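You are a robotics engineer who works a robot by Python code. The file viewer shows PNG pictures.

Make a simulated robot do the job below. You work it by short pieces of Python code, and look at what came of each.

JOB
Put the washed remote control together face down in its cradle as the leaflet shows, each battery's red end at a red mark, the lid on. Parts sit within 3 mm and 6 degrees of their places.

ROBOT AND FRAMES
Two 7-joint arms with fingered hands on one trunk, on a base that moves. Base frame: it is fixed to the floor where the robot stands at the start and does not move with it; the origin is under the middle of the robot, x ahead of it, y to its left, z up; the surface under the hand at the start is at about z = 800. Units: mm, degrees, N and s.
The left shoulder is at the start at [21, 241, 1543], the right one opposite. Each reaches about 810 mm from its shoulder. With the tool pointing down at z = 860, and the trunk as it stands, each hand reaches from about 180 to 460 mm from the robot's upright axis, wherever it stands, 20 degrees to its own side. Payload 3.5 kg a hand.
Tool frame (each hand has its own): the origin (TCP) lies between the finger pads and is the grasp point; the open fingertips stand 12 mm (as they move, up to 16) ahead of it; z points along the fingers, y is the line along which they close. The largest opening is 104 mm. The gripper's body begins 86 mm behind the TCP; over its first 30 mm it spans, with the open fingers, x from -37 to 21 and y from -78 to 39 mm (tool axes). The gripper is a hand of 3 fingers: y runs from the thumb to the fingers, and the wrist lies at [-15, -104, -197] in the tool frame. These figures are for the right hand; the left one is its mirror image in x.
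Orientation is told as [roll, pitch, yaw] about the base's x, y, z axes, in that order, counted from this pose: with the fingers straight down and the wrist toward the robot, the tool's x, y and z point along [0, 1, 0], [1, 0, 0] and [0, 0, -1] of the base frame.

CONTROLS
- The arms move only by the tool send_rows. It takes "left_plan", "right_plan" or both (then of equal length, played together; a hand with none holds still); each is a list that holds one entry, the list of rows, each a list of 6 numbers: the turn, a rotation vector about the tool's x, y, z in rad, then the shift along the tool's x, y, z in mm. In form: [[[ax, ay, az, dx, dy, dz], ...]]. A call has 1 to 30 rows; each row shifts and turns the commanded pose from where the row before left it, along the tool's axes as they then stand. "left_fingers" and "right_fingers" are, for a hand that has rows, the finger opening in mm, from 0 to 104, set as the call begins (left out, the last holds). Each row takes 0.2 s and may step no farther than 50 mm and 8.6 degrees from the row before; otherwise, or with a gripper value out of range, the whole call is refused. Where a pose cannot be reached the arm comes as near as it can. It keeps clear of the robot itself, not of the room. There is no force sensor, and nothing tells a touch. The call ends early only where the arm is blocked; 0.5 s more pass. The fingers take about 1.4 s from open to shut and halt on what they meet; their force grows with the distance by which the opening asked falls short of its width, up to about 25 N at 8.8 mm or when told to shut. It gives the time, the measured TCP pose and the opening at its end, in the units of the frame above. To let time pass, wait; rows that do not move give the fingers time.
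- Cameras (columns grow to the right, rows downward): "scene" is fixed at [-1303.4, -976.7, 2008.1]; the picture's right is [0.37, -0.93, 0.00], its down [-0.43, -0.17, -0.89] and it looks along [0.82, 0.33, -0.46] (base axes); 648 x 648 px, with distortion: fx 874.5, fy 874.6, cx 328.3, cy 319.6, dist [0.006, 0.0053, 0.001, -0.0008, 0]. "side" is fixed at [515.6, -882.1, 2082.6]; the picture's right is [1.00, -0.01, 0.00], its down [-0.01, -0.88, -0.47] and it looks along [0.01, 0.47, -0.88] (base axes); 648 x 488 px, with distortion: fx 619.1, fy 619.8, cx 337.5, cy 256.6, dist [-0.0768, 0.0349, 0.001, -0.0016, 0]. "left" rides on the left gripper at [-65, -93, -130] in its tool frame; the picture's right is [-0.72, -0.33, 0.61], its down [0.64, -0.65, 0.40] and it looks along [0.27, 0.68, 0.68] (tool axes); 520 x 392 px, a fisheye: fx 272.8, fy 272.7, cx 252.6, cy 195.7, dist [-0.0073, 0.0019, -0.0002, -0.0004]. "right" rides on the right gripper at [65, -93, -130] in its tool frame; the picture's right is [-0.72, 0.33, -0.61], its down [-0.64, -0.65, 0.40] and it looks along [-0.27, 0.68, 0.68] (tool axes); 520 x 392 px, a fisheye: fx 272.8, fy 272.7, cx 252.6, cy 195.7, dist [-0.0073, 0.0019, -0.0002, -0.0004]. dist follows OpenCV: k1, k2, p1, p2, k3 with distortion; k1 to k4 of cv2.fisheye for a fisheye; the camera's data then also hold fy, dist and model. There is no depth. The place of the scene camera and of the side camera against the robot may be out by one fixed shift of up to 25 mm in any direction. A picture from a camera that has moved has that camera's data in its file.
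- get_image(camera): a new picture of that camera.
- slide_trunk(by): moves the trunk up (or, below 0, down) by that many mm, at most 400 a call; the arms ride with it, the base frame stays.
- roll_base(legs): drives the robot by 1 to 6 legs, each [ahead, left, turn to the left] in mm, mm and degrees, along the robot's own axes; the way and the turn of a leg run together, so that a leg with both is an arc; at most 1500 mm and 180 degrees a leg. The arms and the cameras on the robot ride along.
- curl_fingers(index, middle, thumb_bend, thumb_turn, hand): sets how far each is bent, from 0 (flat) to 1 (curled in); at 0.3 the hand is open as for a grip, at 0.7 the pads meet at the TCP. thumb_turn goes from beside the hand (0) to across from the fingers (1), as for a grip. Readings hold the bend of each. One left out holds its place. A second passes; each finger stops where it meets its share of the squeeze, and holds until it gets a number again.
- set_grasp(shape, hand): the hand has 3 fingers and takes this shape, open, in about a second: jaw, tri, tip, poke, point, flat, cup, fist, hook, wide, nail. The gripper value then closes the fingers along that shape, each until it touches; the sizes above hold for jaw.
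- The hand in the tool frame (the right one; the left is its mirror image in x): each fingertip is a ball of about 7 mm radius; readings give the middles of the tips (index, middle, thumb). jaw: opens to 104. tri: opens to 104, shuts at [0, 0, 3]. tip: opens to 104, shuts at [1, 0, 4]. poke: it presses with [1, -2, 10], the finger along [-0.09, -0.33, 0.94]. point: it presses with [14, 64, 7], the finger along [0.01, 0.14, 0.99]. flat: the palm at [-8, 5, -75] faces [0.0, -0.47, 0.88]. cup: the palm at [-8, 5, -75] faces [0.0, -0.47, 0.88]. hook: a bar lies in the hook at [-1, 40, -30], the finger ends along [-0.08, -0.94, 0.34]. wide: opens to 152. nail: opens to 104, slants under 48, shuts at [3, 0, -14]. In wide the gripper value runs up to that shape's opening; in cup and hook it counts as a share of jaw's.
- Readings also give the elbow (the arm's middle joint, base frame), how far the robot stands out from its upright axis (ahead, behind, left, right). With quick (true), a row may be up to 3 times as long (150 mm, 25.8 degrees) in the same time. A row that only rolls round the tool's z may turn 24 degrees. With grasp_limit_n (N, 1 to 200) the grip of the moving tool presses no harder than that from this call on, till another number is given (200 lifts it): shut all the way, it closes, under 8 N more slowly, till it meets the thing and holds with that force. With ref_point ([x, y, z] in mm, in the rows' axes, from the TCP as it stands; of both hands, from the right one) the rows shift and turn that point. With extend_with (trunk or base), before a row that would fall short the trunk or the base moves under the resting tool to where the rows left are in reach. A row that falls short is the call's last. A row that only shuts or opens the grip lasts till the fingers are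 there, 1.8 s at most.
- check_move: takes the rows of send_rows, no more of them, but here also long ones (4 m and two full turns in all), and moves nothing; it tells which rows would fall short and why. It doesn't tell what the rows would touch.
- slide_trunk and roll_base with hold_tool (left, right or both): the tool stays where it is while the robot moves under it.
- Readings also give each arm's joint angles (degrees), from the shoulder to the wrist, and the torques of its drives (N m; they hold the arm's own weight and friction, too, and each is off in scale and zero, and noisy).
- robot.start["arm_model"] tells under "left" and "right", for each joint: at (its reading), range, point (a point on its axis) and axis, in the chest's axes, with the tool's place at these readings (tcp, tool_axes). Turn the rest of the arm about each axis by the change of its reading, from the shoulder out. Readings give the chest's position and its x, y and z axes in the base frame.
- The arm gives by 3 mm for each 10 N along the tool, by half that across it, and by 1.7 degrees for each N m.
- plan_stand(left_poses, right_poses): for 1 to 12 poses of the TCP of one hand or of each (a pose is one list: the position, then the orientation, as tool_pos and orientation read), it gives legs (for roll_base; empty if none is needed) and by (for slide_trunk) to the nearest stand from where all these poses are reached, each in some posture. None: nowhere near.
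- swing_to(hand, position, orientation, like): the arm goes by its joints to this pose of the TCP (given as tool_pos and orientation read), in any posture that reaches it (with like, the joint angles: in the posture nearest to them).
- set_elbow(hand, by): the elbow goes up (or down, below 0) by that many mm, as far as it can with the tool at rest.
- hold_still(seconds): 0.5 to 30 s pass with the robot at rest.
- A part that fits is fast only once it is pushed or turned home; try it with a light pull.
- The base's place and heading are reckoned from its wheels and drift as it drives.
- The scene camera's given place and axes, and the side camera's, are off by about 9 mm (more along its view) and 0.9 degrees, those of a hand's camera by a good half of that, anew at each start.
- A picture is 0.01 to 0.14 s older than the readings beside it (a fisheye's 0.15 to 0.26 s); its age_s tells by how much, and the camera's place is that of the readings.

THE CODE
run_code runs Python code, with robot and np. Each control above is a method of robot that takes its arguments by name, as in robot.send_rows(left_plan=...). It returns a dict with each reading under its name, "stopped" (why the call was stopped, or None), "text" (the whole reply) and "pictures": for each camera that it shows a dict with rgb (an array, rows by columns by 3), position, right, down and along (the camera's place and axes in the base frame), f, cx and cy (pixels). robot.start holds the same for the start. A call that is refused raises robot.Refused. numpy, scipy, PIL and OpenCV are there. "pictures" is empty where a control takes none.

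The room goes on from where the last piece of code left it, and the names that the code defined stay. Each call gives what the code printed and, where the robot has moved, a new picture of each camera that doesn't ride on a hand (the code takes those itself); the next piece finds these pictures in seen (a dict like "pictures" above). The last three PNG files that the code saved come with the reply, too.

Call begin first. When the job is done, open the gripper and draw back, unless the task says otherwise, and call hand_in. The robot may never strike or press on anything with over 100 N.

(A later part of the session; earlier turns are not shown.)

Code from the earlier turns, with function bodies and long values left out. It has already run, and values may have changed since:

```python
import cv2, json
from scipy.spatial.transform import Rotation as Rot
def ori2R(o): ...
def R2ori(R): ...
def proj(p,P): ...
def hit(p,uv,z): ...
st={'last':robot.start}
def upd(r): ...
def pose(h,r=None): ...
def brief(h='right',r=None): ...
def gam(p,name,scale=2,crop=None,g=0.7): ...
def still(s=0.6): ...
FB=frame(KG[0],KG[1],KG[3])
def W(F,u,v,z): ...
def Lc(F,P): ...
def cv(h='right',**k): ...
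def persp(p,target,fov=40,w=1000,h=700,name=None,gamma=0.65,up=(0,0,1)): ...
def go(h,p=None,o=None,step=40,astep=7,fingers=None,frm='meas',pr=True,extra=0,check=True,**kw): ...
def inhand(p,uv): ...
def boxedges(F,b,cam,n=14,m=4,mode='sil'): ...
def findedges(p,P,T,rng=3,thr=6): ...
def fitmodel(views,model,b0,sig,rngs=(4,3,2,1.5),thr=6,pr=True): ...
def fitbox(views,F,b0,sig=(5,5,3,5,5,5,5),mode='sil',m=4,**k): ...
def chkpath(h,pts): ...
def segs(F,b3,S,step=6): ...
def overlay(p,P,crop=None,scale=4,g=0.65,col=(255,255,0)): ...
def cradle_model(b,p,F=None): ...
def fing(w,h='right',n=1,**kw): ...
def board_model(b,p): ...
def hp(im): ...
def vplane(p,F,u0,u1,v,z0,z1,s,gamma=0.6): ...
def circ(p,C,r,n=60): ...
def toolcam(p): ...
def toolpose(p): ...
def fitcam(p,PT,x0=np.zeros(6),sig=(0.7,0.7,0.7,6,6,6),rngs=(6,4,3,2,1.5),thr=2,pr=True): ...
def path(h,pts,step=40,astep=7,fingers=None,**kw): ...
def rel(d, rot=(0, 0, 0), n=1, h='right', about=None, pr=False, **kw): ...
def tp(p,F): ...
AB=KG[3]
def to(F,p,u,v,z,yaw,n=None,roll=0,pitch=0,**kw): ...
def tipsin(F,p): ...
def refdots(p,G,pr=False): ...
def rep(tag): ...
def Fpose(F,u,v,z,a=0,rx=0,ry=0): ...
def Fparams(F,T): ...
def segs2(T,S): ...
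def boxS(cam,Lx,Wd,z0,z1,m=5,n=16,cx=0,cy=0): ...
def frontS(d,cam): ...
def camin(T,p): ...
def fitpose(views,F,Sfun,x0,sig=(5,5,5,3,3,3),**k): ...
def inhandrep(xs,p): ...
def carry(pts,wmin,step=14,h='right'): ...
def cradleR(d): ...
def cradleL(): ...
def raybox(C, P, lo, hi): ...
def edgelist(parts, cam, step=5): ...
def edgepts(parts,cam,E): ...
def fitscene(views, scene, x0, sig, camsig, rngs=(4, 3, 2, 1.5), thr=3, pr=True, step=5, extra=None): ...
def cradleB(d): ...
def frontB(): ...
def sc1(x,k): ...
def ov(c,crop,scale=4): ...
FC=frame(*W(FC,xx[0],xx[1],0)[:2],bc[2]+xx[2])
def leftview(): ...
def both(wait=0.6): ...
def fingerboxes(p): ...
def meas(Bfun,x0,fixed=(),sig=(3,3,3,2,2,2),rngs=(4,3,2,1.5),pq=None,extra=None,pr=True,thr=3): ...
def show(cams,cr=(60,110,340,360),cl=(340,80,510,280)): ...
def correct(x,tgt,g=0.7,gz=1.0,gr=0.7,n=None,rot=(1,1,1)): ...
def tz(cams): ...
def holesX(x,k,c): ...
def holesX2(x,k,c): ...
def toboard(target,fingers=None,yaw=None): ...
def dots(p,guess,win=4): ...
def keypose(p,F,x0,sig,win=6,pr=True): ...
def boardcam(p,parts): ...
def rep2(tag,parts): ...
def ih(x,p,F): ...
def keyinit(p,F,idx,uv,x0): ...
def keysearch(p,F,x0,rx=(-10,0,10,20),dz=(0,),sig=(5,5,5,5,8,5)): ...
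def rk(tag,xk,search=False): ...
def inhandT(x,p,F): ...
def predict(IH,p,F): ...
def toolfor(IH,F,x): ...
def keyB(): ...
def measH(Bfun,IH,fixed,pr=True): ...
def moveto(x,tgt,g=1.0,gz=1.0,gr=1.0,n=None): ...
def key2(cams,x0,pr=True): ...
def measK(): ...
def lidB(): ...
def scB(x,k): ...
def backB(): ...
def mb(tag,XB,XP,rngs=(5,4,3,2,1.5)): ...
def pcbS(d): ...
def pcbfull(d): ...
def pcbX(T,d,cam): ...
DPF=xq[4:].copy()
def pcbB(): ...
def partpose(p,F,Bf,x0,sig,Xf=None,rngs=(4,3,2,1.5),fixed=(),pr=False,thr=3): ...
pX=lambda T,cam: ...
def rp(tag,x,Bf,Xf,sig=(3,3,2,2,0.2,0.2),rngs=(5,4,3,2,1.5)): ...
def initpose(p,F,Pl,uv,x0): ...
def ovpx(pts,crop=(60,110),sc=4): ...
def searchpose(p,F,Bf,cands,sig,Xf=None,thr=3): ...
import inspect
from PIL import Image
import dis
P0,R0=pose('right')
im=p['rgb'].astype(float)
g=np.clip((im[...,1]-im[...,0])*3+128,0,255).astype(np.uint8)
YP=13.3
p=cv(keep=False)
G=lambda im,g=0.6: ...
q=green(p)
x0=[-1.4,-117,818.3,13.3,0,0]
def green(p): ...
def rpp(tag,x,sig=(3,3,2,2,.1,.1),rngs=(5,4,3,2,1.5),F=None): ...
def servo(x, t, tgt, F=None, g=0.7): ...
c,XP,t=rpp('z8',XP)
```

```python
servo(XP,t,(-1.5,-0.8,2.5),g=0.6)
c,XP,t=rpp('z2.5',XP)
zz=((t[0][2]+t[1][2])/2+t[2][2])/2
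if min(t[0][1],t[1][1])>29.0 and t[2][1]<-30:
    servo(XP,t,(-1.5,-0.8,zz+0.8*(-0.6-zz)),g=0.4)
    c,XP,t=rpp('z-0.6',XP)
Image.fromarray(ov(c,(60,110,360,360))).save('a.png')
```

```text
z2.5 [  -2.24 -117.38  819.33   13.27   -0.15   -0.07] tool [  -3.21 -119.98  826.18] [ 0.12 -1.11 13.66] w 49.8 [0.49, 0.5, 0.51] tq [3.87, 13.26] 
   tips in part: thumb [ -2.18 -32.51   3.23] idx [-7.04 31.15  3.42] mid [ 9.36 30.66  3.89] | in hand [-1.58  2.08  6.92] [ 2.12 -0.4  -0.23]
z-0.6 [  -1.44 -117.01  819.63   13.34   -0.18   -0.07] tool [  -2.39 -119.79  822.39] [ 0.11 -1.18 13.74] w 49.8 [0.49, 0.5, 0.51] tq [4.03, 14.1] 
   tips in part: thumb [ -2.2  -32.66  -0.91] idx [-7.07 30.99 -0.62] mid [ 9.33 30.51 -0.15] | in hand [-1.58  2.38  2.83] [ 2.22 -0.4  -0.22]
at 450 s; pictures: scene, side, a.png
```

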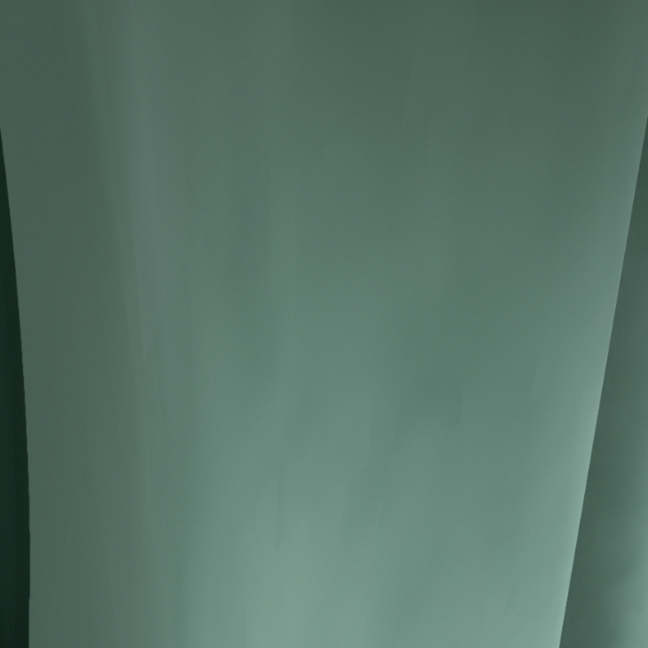

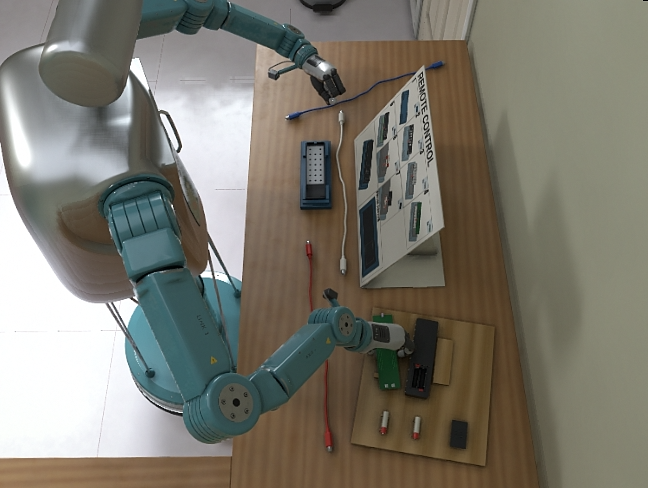

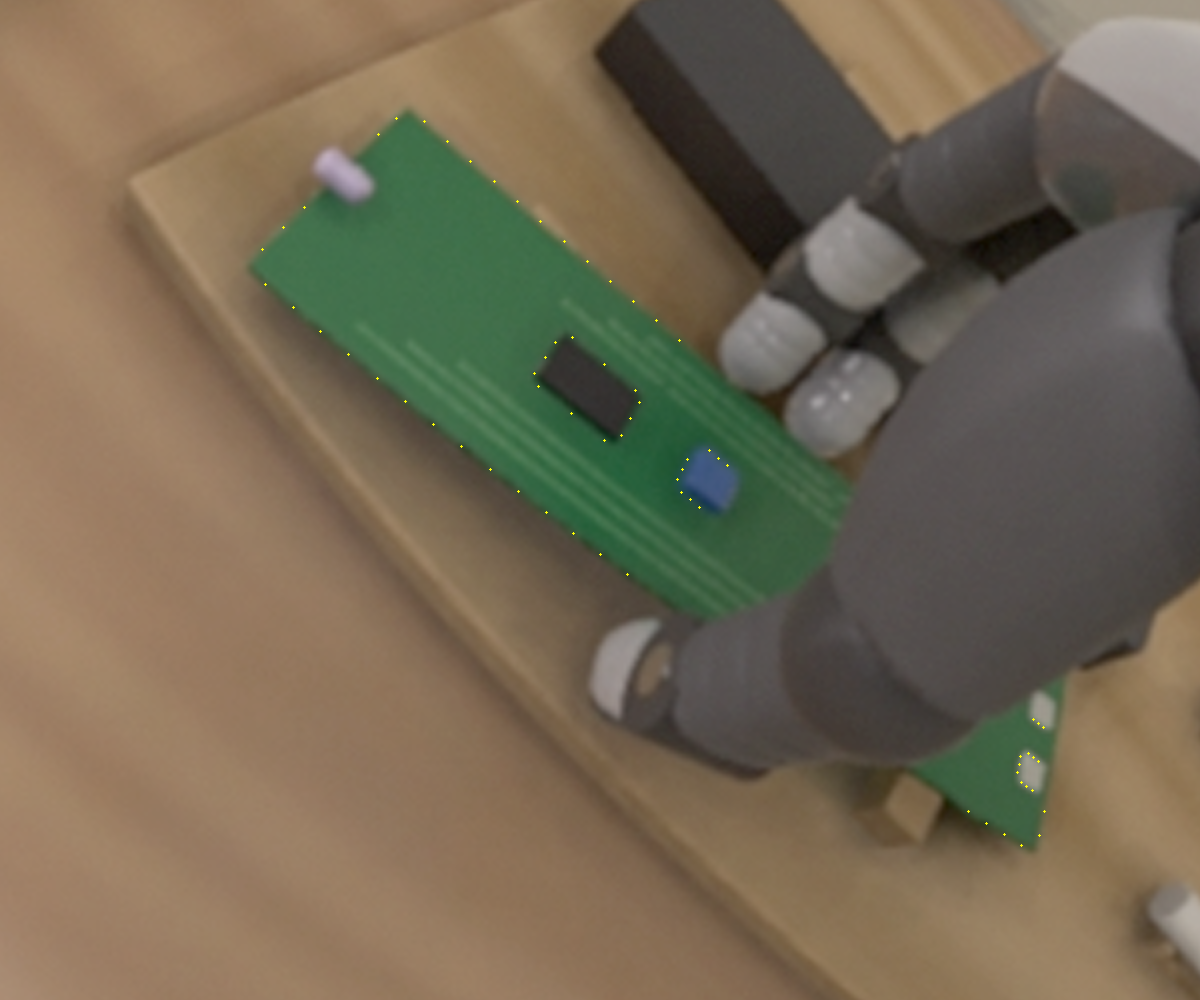

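```python
brief()
SG=(3,3,2,2,3,3)
c,X0,t=rpp('pre',XP,SG)
upd(robot.curl_fingers(index=0.516,middle=0.524,thumb_bend=0.558,hand='right'));print(st['last']['right_fingertips'])
c,X1,t=rpp('touch',X0,SG)
Image.fromarray(ov(c,(60,110,360,360))).save('a.png')
```

```text
right t 450.0 pos [609.3, -419.2, 822.1] ori [0.4, -1.9, 2.5] w 49.8 stopped None
pre [  -1.27 -118.08  821.12   12.61   -0.75   -1.08] tool [  -2.38 -119.77  822.51] [ 0.1  -1.18 13.74] w 49.8 [0.49, 0.5, 0.51] tq [4.27, 14.06] 
   tips in part: thumb [ -1.73 -31.57  -2.56] idx [-7.41 32.01 -1.53] mid [ 9.   31.74 -1.35] | in hand [-1.47  1.34  1.43] [ 2.79 -1.41  0.51]
[[5.6, 32.6, 4.1], [-10.8, 31.6, 3.8], [-0.1, -26.4, 2.8]]
touch [  -1.23 -118.53  821.27   12.55   -0.8    -1.06] tool [  -2.38 -119.78  822.51] [ 0.1  -1.18 13.74] w 45.0 [0.51, 0.52, 0.53] tq [4.08, 13.73] 
   tips in part: thumb [ -1.09 -27.21  -2.86] idx [-7.37 31.72 -1.09] mid [ 9.04 30.88 -1.24] | in hand [-1.4   0.91  1.26] [ 2.84 -1.39  0.57]
at 452 s; pictures: scene, side, a.png
```

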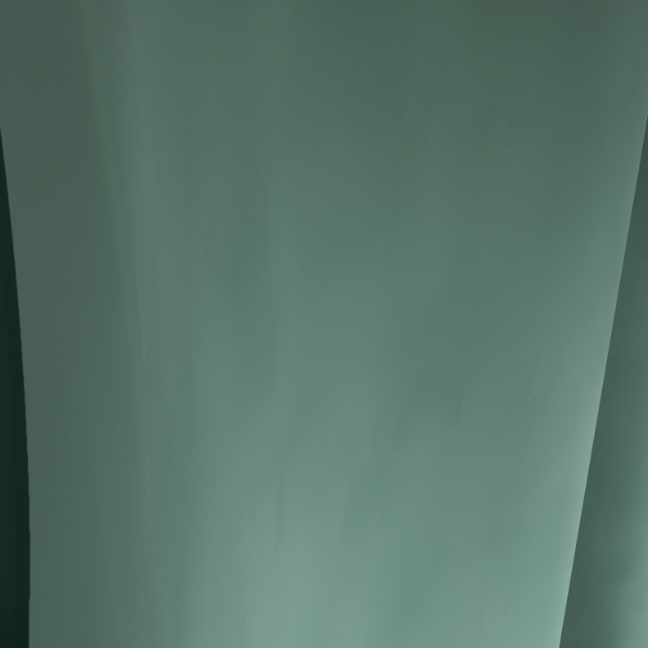

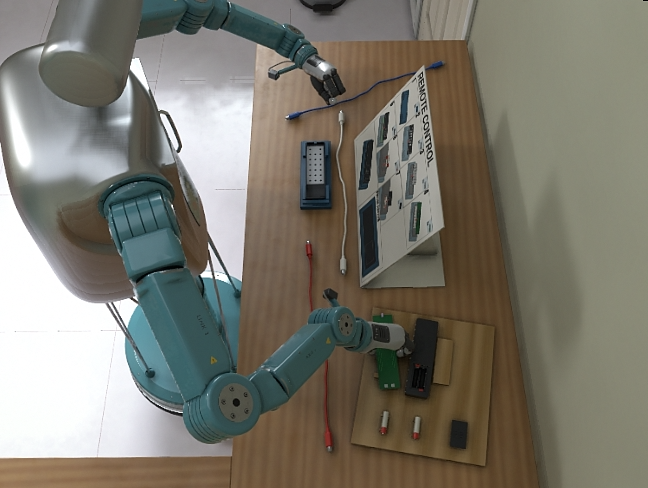

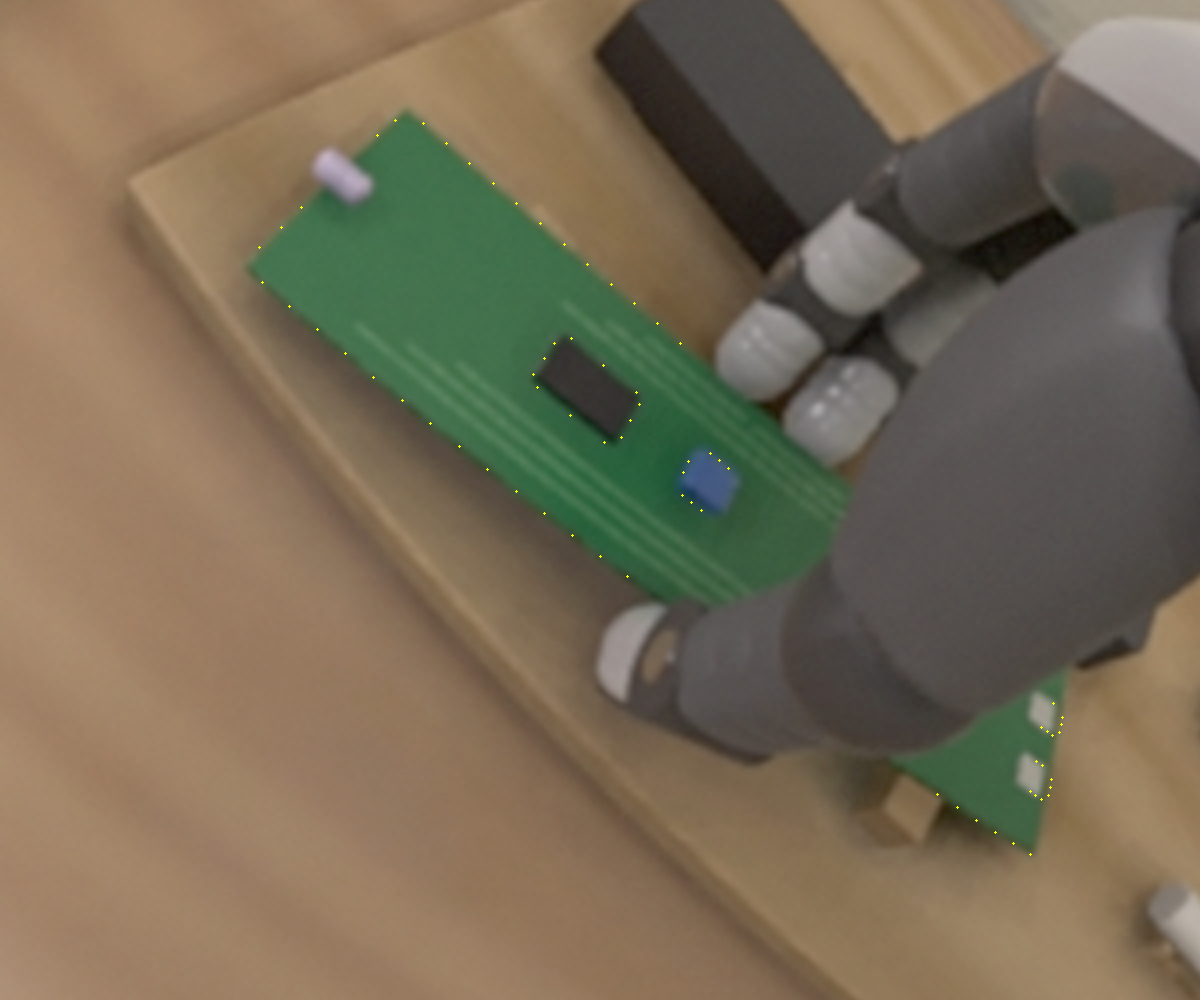

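```python
ps=[cv(keep=False,wait=0) for i in range(4)]
p=dict(ps[0]);p['rgb']=np.mean([a['rgb'] for a in ps],0)
def zoom(p,x0,y0,x1,y1,s,g=0.6,gain=1.0):
    im=cv2.resize(np.asarray(p['rgb'],np.float32)[y0:y1,x0:x1],None,fx=s,fy=s,interpolation=cv2.INTER_CUBIC)
    return np.ascontiguousarray(np.clip(255*(np.clip(im*gain,0,255)/255.)**g,0,255).astype(np.uint8))
def mark(im,p,P,x0,y0,s,col=(255,255,0),r=1):
    for uv in proj(p,np.atleast_2d(P)):
        cv2.circle(im,(int(round((uv[0]-x0+.5)*s-.5)),int(round((uv[1]-y0+.5)*s-.5))),r,col,-1)
def ballpts(p,C,r,n=24):
    a=C-p['position'];a/=np.linalg.norm(a);e1=np.cross(a,[0,0,1]);e1/=np.linalg.norm(e1);e2=np.cross(a,e1)
    th=np.arange(n)*2*np.pi/n;return C+r*(np.cos(th)[:,None]*e1+np.sin(th)[:,None]*e2)
im=zoom(p,265,290,330,335,16,gain=1.3);Image.fromarray(im).save('a.png')
P,Rt=toolpose(p);tp=P+np.array(st['last']['right_fingertips'])@Rt.T
im=zoom(p,195,170,295,300,8)
for C in tp: mark(im,p,ballpts(p,C,7),195,170,8)
Image.fromarray(im).save('b.png')
```

```text
at 452 s; pictures: a.png, b.png
```

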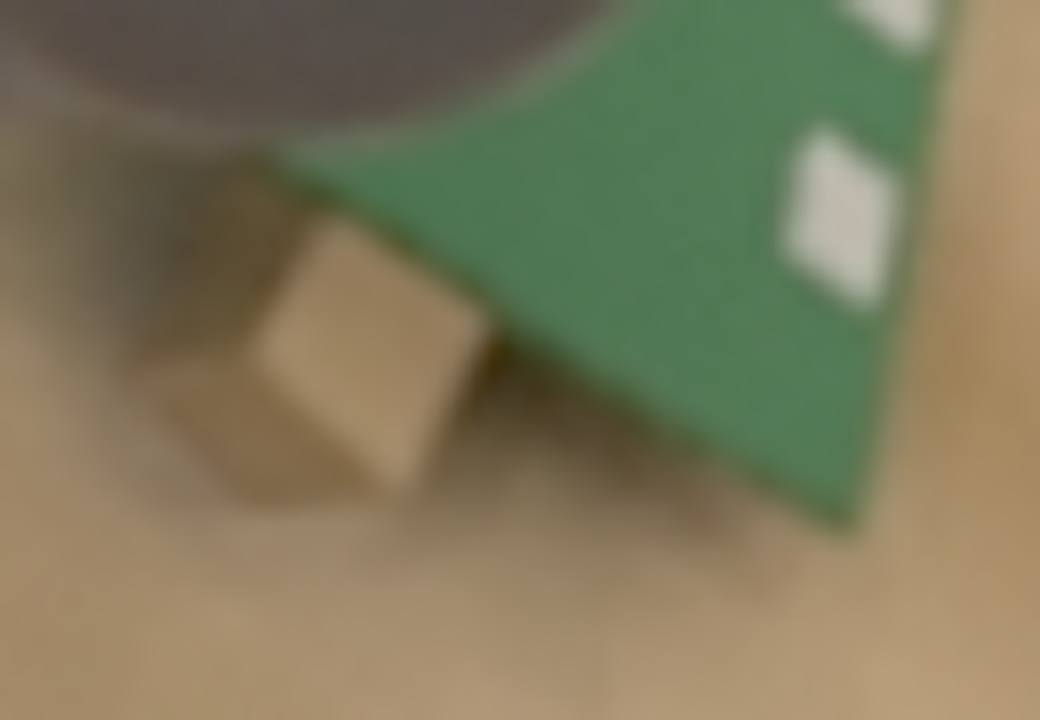

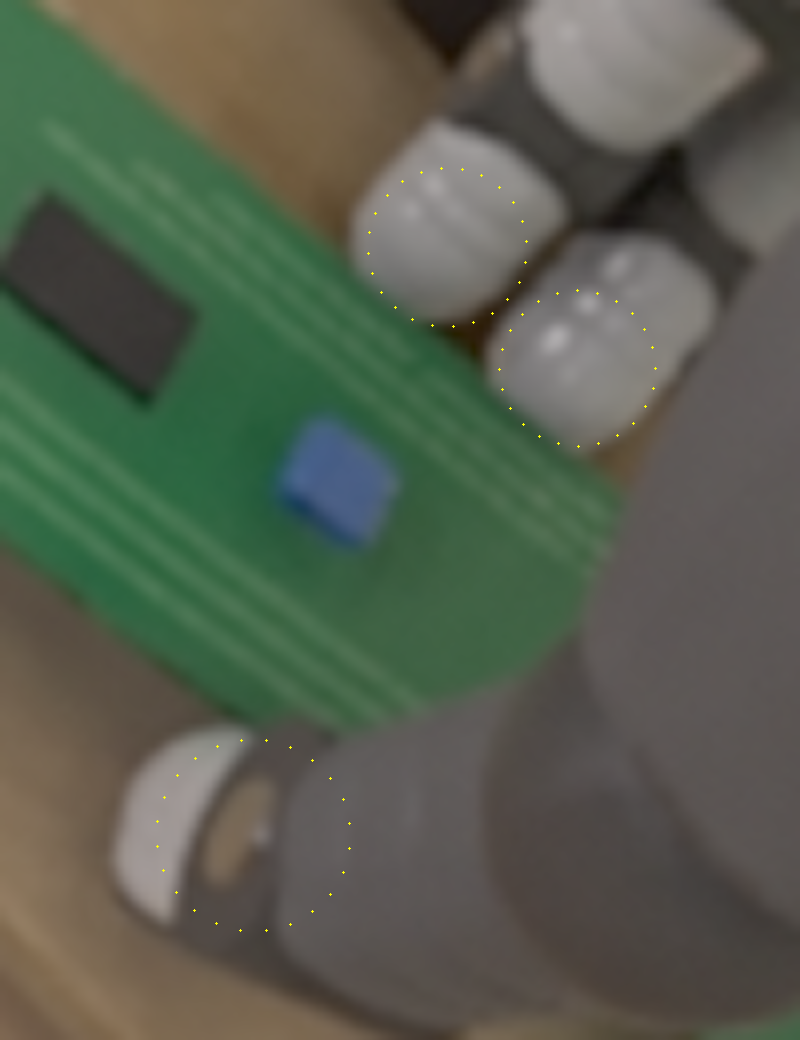

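```python
def px(X,Y,x0,y0,s): return np.array([(X+.5)/s-.5+x0,(Y+.5)/s-.5+y0])
for tp_,bt in (((252,350),(130,380)),((402,497),(252,512))):
    B=hit(p,px(*bt,265,290,16),808.9)
    hs_=np.arange(4,14,0.1);e=[np.linalg.norm(proj(p,np.array([B+[0,0,h]]))[0]-px(*tp_,265,290,16)) for h in hs_]
    print('stand h',hs_[np.argmin(e)],min(e),Lc(FB,B))
def pcbX2(T,d,cam):
    Lx,Wd,th,cu,cl,cw,ch,bu,bl,bw,bh,pu,pv,pl,pw=d
    S=boxS(cam,cl,cw,0,ch,1.5,4,cu)+boxS(cam,bl,bw,0,bh,1.5,2,bu)
    return segs2(T,[(a,b,3) for a,b,n in S])
pX=lambda T,cam:pcbX2(T,DPF,cam)
RN=(3,2,1.5,1.5)
c,X1,t=rpp('flat',XP,rngs=RN)
c,X1,t=rpp('free',X1,SG,rngs=RN)
upd(robot.curl_fingers(index=0.53,middle=0.535,thumb_bend=0.57,hand='right'));print(st['last']['right_fingertips'])
c,X2,t=rpp('sq1',X1,SG,rngs=RN)
Image.fromarray(ov(c,(60,110,360,360))).save('a.png')
```

```text
Traceback (most recent call last):
  File "code104", line 4, in <module>
    hs_=np.arange(4,14,0.1);e=[np.linalg.norm(proj(p,np.array([B+[0,0,h]]))[0]-px(*tp_,265,290,16)) for h in hs_]
                                              ~~~~^^^^^^^^^^^^^^^^^^^^^^^^^
  File "code2", line 15, in proj
    r=np.hypot(c[:,0],c[:,1]); th=np.arctan2(r,c[:,2])
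                      ~^^^^^
IndexError: index 1 is out of bounds for axis 1 with size 1
at 452 s; pictures: none, as the robot has not moved
```

```python
hit1=lambda p,uv,z:np.ravel(hit(p,np.array(uv,float),z))
for tp_,bt in (((252,350),(130,380)),((402,497),(252,512))):
    B=hit1(p,px(*bt,265,290,16),808.9)
    hs_=np.arange(4,14,0.1);e=np.linalg.norm(proj(p,B+hs_[:,None]*[0,0,1])-px(*tp_,265,290,16),axis=1)
    print('stand h',hs_[np.argmin(e)],min(e),Lc(FB,B))
def pcbX2(T,d,cam):
    Lx,Wd,th,cu,cl,cw,ch,bu,bl,bw,bh,pu,pv,pl,pw=d
    S=boxS(cam,cl,cw,0,ch,1.5,4,cu)+boxS(cam,bl,bw,0,bh,1.5,2,bu)
    return segs2(T,[(a,b,3) for a,b,n in S])
pX=lambda T,cam:pcbX2(T,DPF,cam)
RN=(3,2,1.5,1.5)
c,X1,t=rpp('flat',XP,rngs=RN)
c,X1,t=rpp('free',X1,SG,rngs=RN)
Image.fromarray(ov(c,(60,110,360,360))).save('a.png')
```

```text
stand h 7.499999999999988 0.3510499777772024 [  50.33 -133.89  808.9 ]
stand h 8.899999999999983 0.6600994071228619 [  59.15 -134.29  808.9 ]
flat [  -1.35 -117.49  819.92   13.32   -0.21   -0.09] tool [  -2.38 -119.78  822.51] [ 0.1  -1.18 13.74] w 45.0 [0.51, 0.52, 0.53] tq [4.29, 13.72] 
   tips in part: thumb [ -1.54 -28.26  -1.26] idx [-7.04 30.76 -0.2 ] mid [ 9.36 29.7  -0.06] | in hand [-1.54  1.9   2.64] [ 2.25 -0.41 -0.19]
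free [  -1.41 -117.57  819.98   13.2    -0.38   -0.22] tool [  -2.38 -119.78  822.51] [ 0.1  -1.18 13.74] w 45.0 [0.51, 0.52, 0.53] tq [3.99, 13.55] 
   tips in part: thumb [ -1.4  -28.2   -1.39] idx [-7.02 30.81 -0.14] mid [ 9.38 29.78 -0.04] | in hand [-1.45  1.84  2.59] [ 2.42 -0.54 -0.07]
at 453 s; pictures: scene, side, a.png
```

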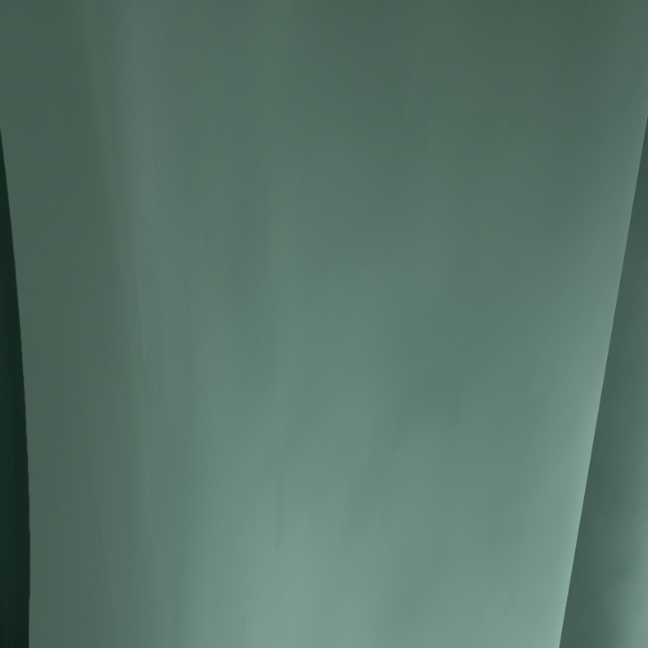

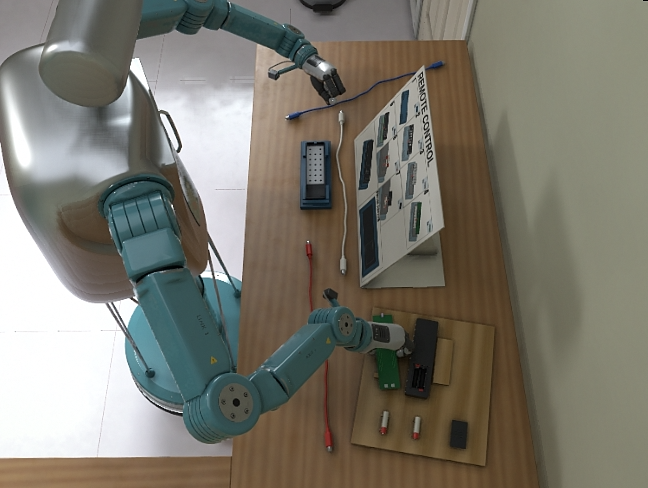

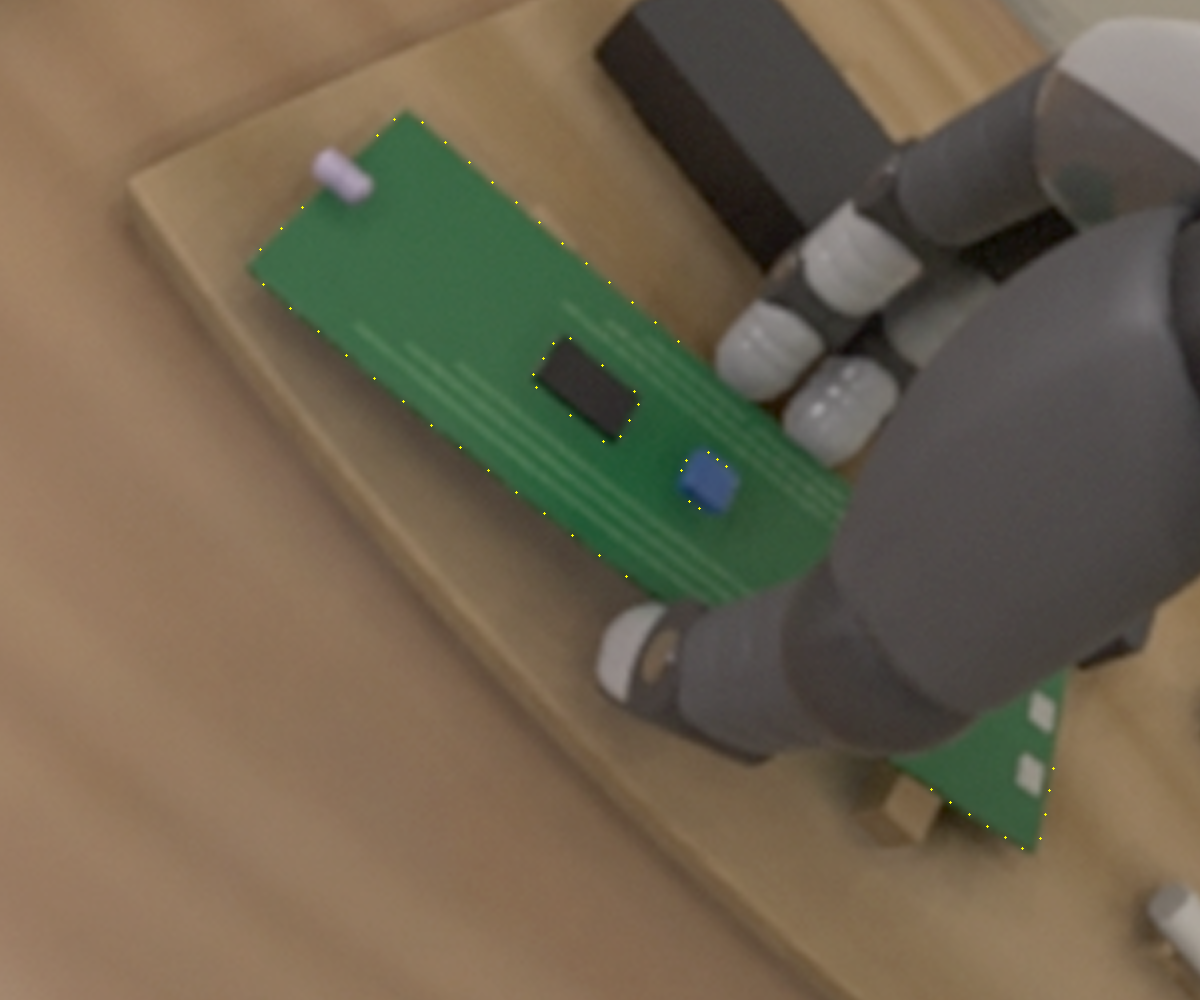

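```python
upd(robot.curl_fingers(index=0.53,middle=0.535,thumb_bend=0.568,hand='right'));print(st['last']['right_fingertips'])
c,X2,t=rpp('sq1',X1,SG,rngs=RN)
if abs(X2[4]-X1[4])<2.5 and abs(X2[2]-X1[2])<1:
    upd(robot.curl_fingers(index=0.542,middle=0.545,thumb_bend=0.576,hand='right'));print(st['last']['right_fingertips'])
    c,X3,t=rpp('sq2',X2,SG,rngs=RN)
    c,X3,t=rpp('sq2b',X3,SG,rngs=RN)
Image.fromarray(ov(c,(60,110,360,360))).save('a.png')
```

```text
[[7.2, 30.4, 4.7], [-11.3, 30.4, 4.4], [-0.1, -26.4, 2.8]]
sq1 [  -1.27 -118.18  820.03   13.05   -0.53   -0.12] tool [  -2.37 -119.78  822.5 ] [ 0.1  -1.17 13.74] w 42.0 [0.52, 0.53, 0.54] tq [4.08, 13.8] 
   tips in part: thumb [ -1.32 -27.58  -1.52] idx [-8.7  29.24 -0.82] mid [ 9.8  29.25 -0.67] | in hand [-1.45  1.22  2.5 ] [ 2.56 -0.45  0.07]
[[5.9, 28.0, 4.4], [-10.8, 28.1, 4.5], [0.2, -26.8, 3.0]]
sq2 [  -0.87 -118.7   820.25   11.88   -0.26    0.17] tool [  -2.37 -119.79  822.39] [ 0.1  -1.17 13.74] w 38.5 [0.54, 0.54, 0.56] tq [4.13, 13.36] 
   tips in part: thumb [ -1.34 -27.42  -1.93] idx [-7.13 27.55 -0.52] mid [ 8.98 26.92 -1.1 ] | in hand [-1.73  0.64  2.16] [ 2.29 -0.17  1.25]
sq2b [  -0.85 -118.8   820.36   11.85   -0.34    0.19] tool [  -2.37 -119.79  822.4 ] [ 0.1  -1.17 13.74] w 38.5 [0.54, 0.54, 0.56] tq [4.02, 13.68] 
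   tips in part: thumb [ -1.31 -27.31  -2.08] idx [-7.14 27.65 -0.59] mid [ 8.98 27.04 -1.17] | in hand [-1.72  0.54  2.04] [ 2.37 -0.16  1.28]
at 457 s; pictures: scene, side, a.png
```

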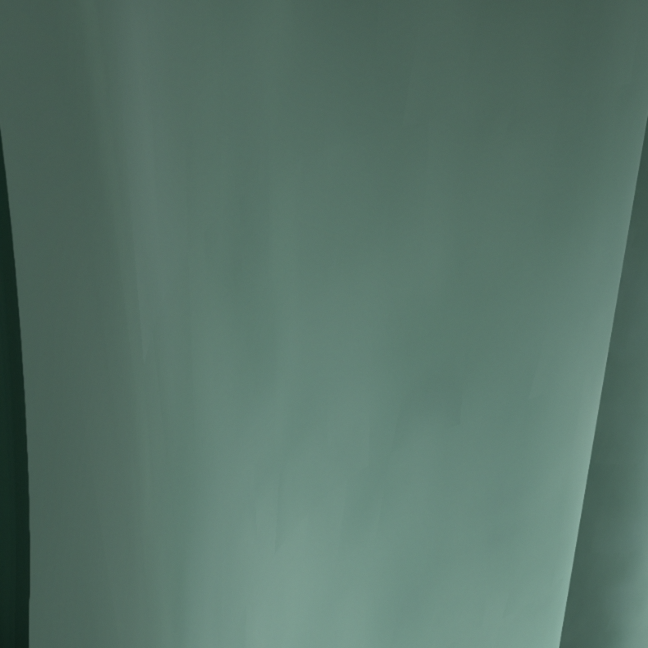

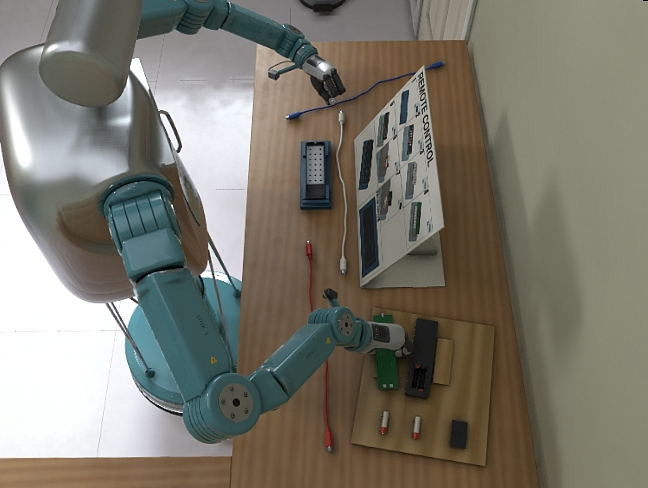

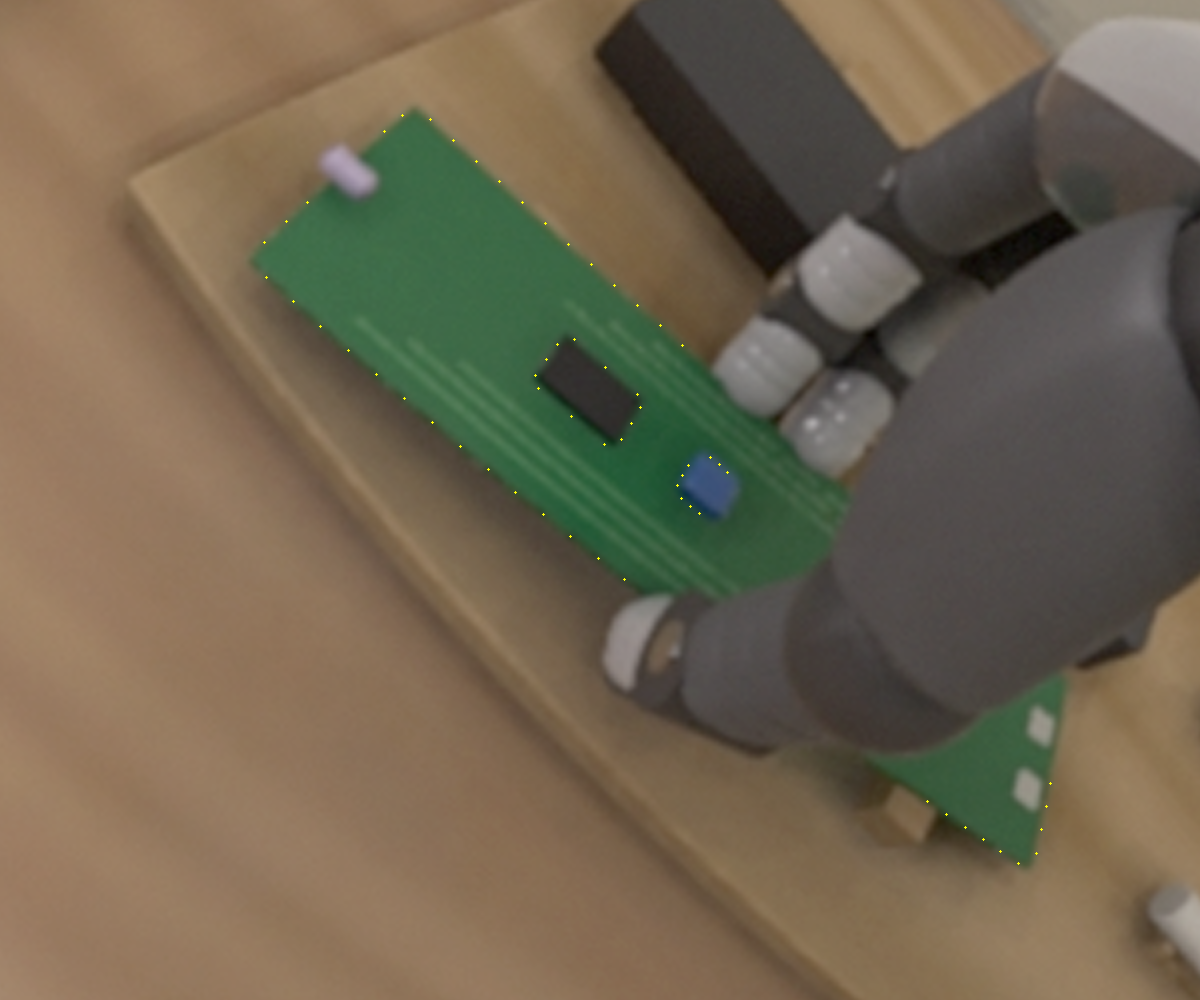

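```python
still(1.5)
c,X3,t=rpp('steady',X3,SG,rngs=RN)
IHP=inhandT(X3,c,FB)
def track(tag,F=None,IH=None):
    F=F or FB;IH=IH or IHP
    p=cv(keep=False);x0=predict(IH,p,F);x,c=partpose(green(p),F,pcbB(),x0,SG,pX,(4,3,2,1.5));c=dict(c);c['rgb']=p['rgb']
    I2=inhandT(x,c,F);print(tag,x,'slip',I2[0]-IH[0],np.degrees(Rot.from_matrix(I2[1]@IH[1].T).as_rotvec()),'w',st['last']['right_width'],'z',st['last']['right_tool_pos'][2]);return c,x,I2
rel([0,0,4],n=4)
c,x,I2=track('lift4')
Image.fromarray(ov(c,(60,110,360,360))).save('a.png')
```

```text
steady [  -0.83 -118.77  820.34   11.87   -0.4     0.23] tool [  -2.37 -119.78  822.4 ] [ 0.1  -1.17 13.74] w 38.5 [0.54, 0.54, 0.56] tq [4.26, 13.84] 
   tips in part: thumb [ -1.35 -27.33  -2.09] idx [-7.15 27.64 -0.54] mid [ 8.96 27.01 -1.11] | in hand [-1.74  0.56  2.07] [ 2.43 -0.12  1.26]
lift4 [  -1.35 -118.75  823.27   11.77   -0.33    0.3 ] slip [0.03 0.01 0.11] [-0.14  0.1   0.14] w 38.5 z 825.5
at 461 s; pictures: scene, side, a.png
```

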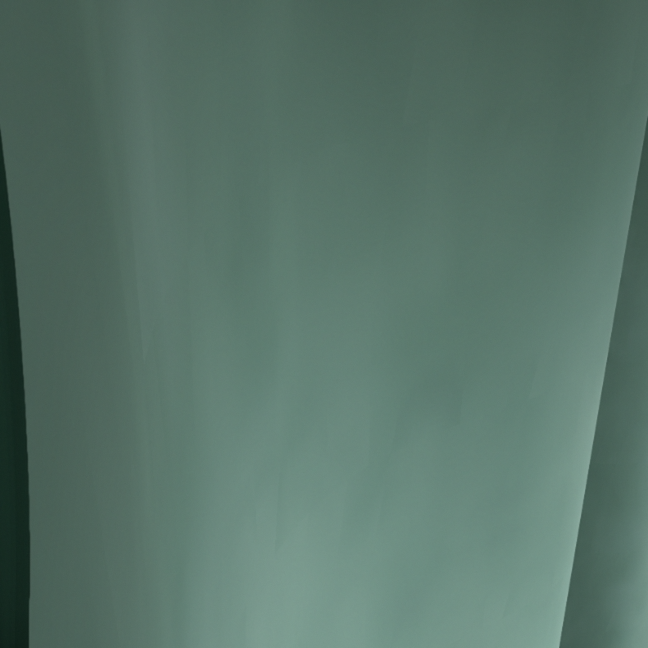

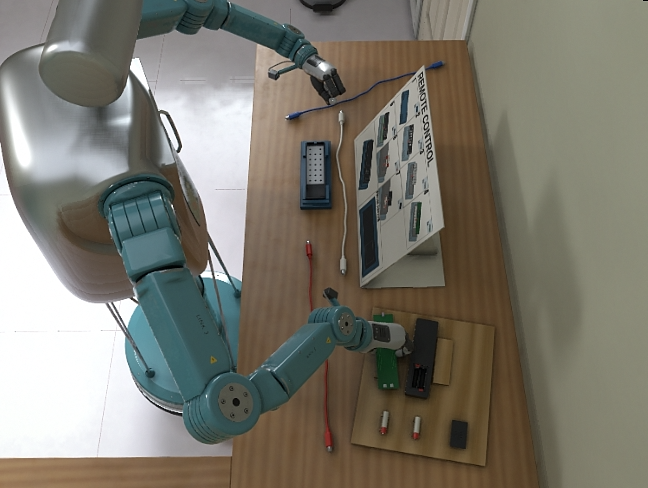

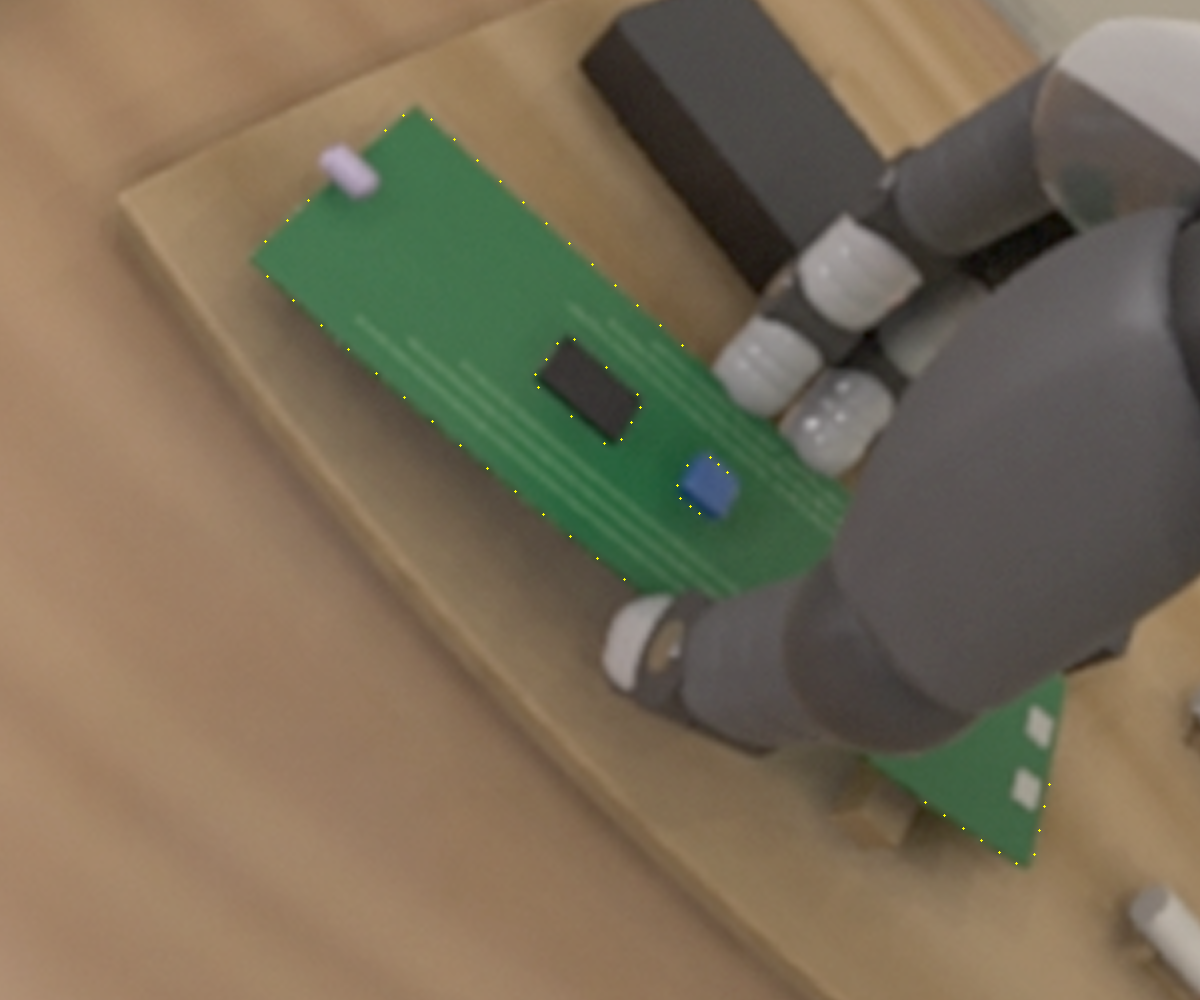

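```python
rel([0,0,20],n=6)
c,x,I2=track('lift24')
assert np.linalg.norm(I2[0]-IHP[0])<0.8
carry([([560,-422,848],[0,-1.5,0]),([520,-415,848],[0,-1,-2])],36,step=12)
c,x,I2=track('mid1')
assert np.linalg.norm(I2[0]-IHP[0])<1.0
carry([([500,-250,848],[0,-1,-1])],36,step=14)
c,x,I2=track('mid2')
print(st['last']['right_joint angles'])
Image.fromarray(ov(c,(60,110,360,360))).save('a.png')
```

```text
lift24 [  -0.58 -118.1   843.45   11.9    -0.22    0.5 ] slip [-0.01  0.    0.07] [-0.29  0.23  0.02] w 38.5 z 844.4
right t 464.4 pos [562.7, -431.7, 850.6] ori [0.1, -1.6, 0.3] w 38.5 stopped None
right t 465.6 pos [517.4, -421.0, 848.1] ori [0.0, -1.2, -2.2] w 38.5 stopped None
mid1 [  19.18 -209.14  845.75    6.89   -1.14   -0.11] slip [-0.02 -0.07  0.1 ] [-0.13  0.17  0.15] w 38.5 z 847.9
right t 469.2 pos [465.3, -258.4, 847.7] ori [-0.5, -0.7, -1.2] w 38.5 stopped None
mid2 [-132.56 -290.92  845.24    7.88   -1.45   -0.43] slip [0.02 0.19 0.43] [-0.3   0.06  0.17] w 38.5 z 847.5
[7.5, 47.0, -45.6, 138.3, -4.9, -95.2, 79.6]
at 470 s; pictures: scene, side, a.png
```

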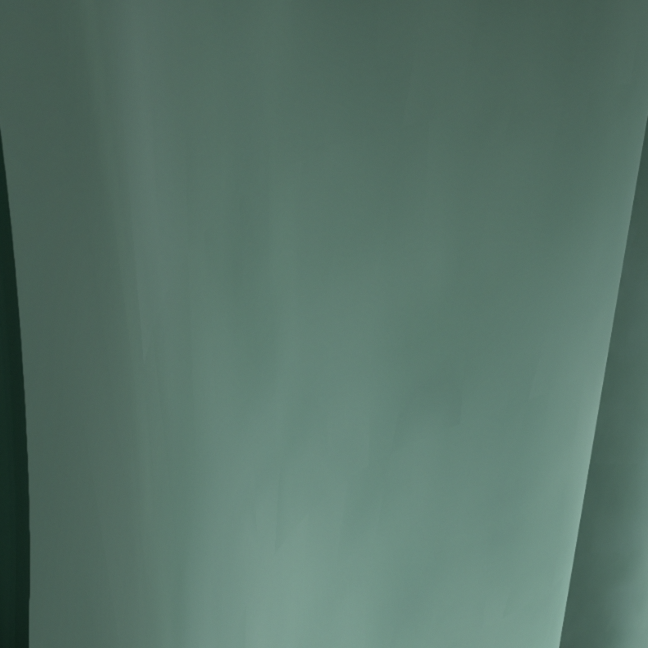

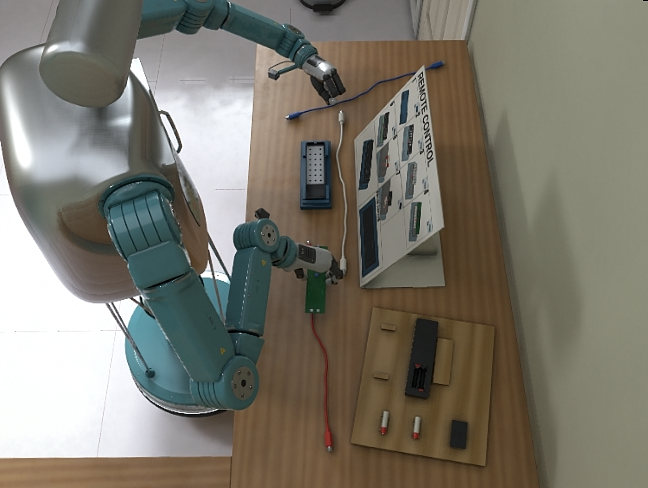

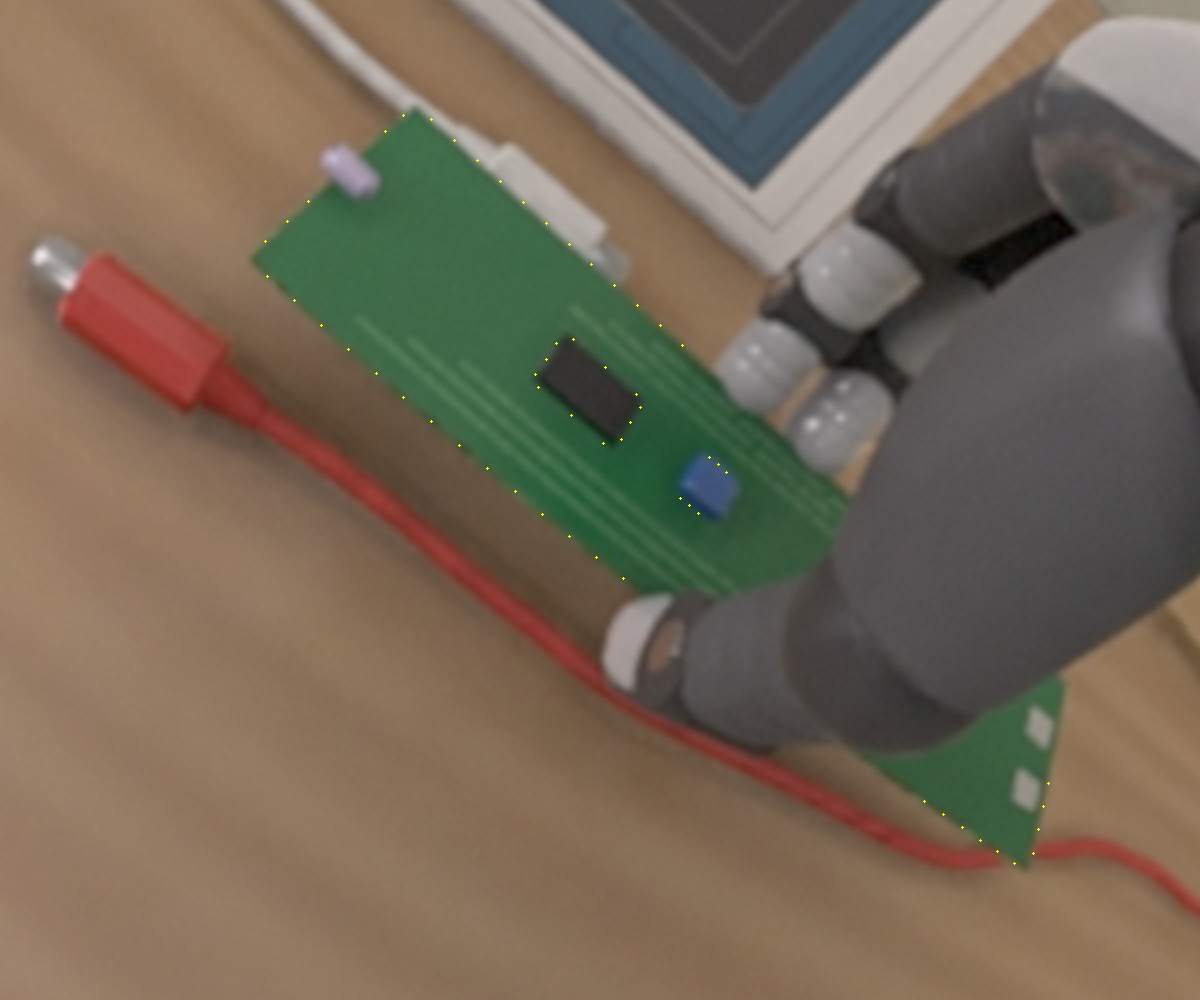

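```python
import types
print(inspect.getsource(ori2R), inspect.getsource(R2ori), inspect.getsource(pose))
clob={'L','Wd','P0','R0','G','B','P','Rt','t','x','c','p','q','im','g','e','px','hs_','tp','tp_','bt','ps','X0','X1','X2','X3','SG','RN','zoom','mark','green','servo','track','rpp','zz','YP','n','f','o','C','sg','pp','x0','XP2','I2','IHP'}
def gl(code):
    s={i.argval for i in dis.get_instructions(code) if i.opname in('LOAD_GLOBAL','LOAD_NAME')}
    for k in code.co_consts:
        if hasattr(k,'co_name'): s|=gl(k)
    return s
for nm,fn in list(globals().items()):
    if isinstance(fn,types.FunctionType) and fn.__code__.co_filename.startswith('code'):
        s=gl(fn.__code__)&clob
        if s: print(nm,fn.__code__.co_filename,s)
print(R0)
```

```text
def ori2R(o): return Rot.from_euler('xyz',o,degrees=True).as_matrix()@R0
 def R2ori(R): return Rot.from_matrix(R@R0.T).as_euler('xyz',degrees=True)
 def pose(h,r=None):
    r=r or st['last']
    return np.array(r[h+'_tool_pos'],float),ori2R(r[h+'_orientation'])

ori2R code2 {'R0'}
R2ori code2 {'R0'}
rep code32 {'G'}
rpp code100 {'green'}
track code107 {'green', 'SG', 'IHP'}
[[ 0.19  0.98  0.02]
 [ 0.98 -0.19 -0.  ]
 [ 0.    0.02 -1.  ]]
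at 470 s; pictures: none, as the robot has not moved
```

```python
R0=np.array([[0,1,0],[1,0,0],[0,0,-1.]]).T
c,x,I2=track('restored')
print(R2ori(toolpose(c)[1]),st['last']['right_orientation'])
carry([([475,-130,850],[0,-1,0])],36,step=14)
c,x,I2=track('mid3',FC)
assert np.linalg.norm(I2[0]-IHP[0])<1.2
Pt,Rt_=toolfor(IHP,FC,[0,0,848,0,0,0]);print(Pt,R2ori(Rt_))
carry([(Pt,R2ori(Rt_))],36,step=14)
c,x,I2=track('above',FC)
Image.fromarray(ov(c,(60,110,360,360))).save('a.png')
q=leftview();Image.fromarray(zoom(q,330,60,520,290,5)).save('b.png')
```

```text
restored [-132.37 -290.96  845.23    7.93   -1.53   -0.36] slip [-0.02  0.13  0.36] [-0.22  0.15  0.13] w 38.5 z 847.5
[-0.38 -0.68 -1.17] [-0.2, -0.6, -1.3]
right t 472.8 pos [476.4, -127.9, 850.5] ori [-0.4, -1.1, 0.3] w 38.5 stopped None
mid3 [177.33  13.78 848.01  -1.14  -1.36   0.01] slip [ 0.04 -0.14  0.04] [-0.09  0.31  0.09] w 38.5 z 850.5
[461.29  49.33 850.04] [ 0.09 -2.43  1.33]
right t 476.4 pos [460.2, 48.6, 850.1] ori [0.5, -2.2, 1.1] w 38.7 stopped None
above [ -0.19  -0.96 849.04  -0.29  -0.16   0.68] slip [-0.02 -0.14  0.15] [-0.09  0.24  0.18] w 38.7 z 850.2
at 477 s; pictures: scene, side, a.png, b.png
```

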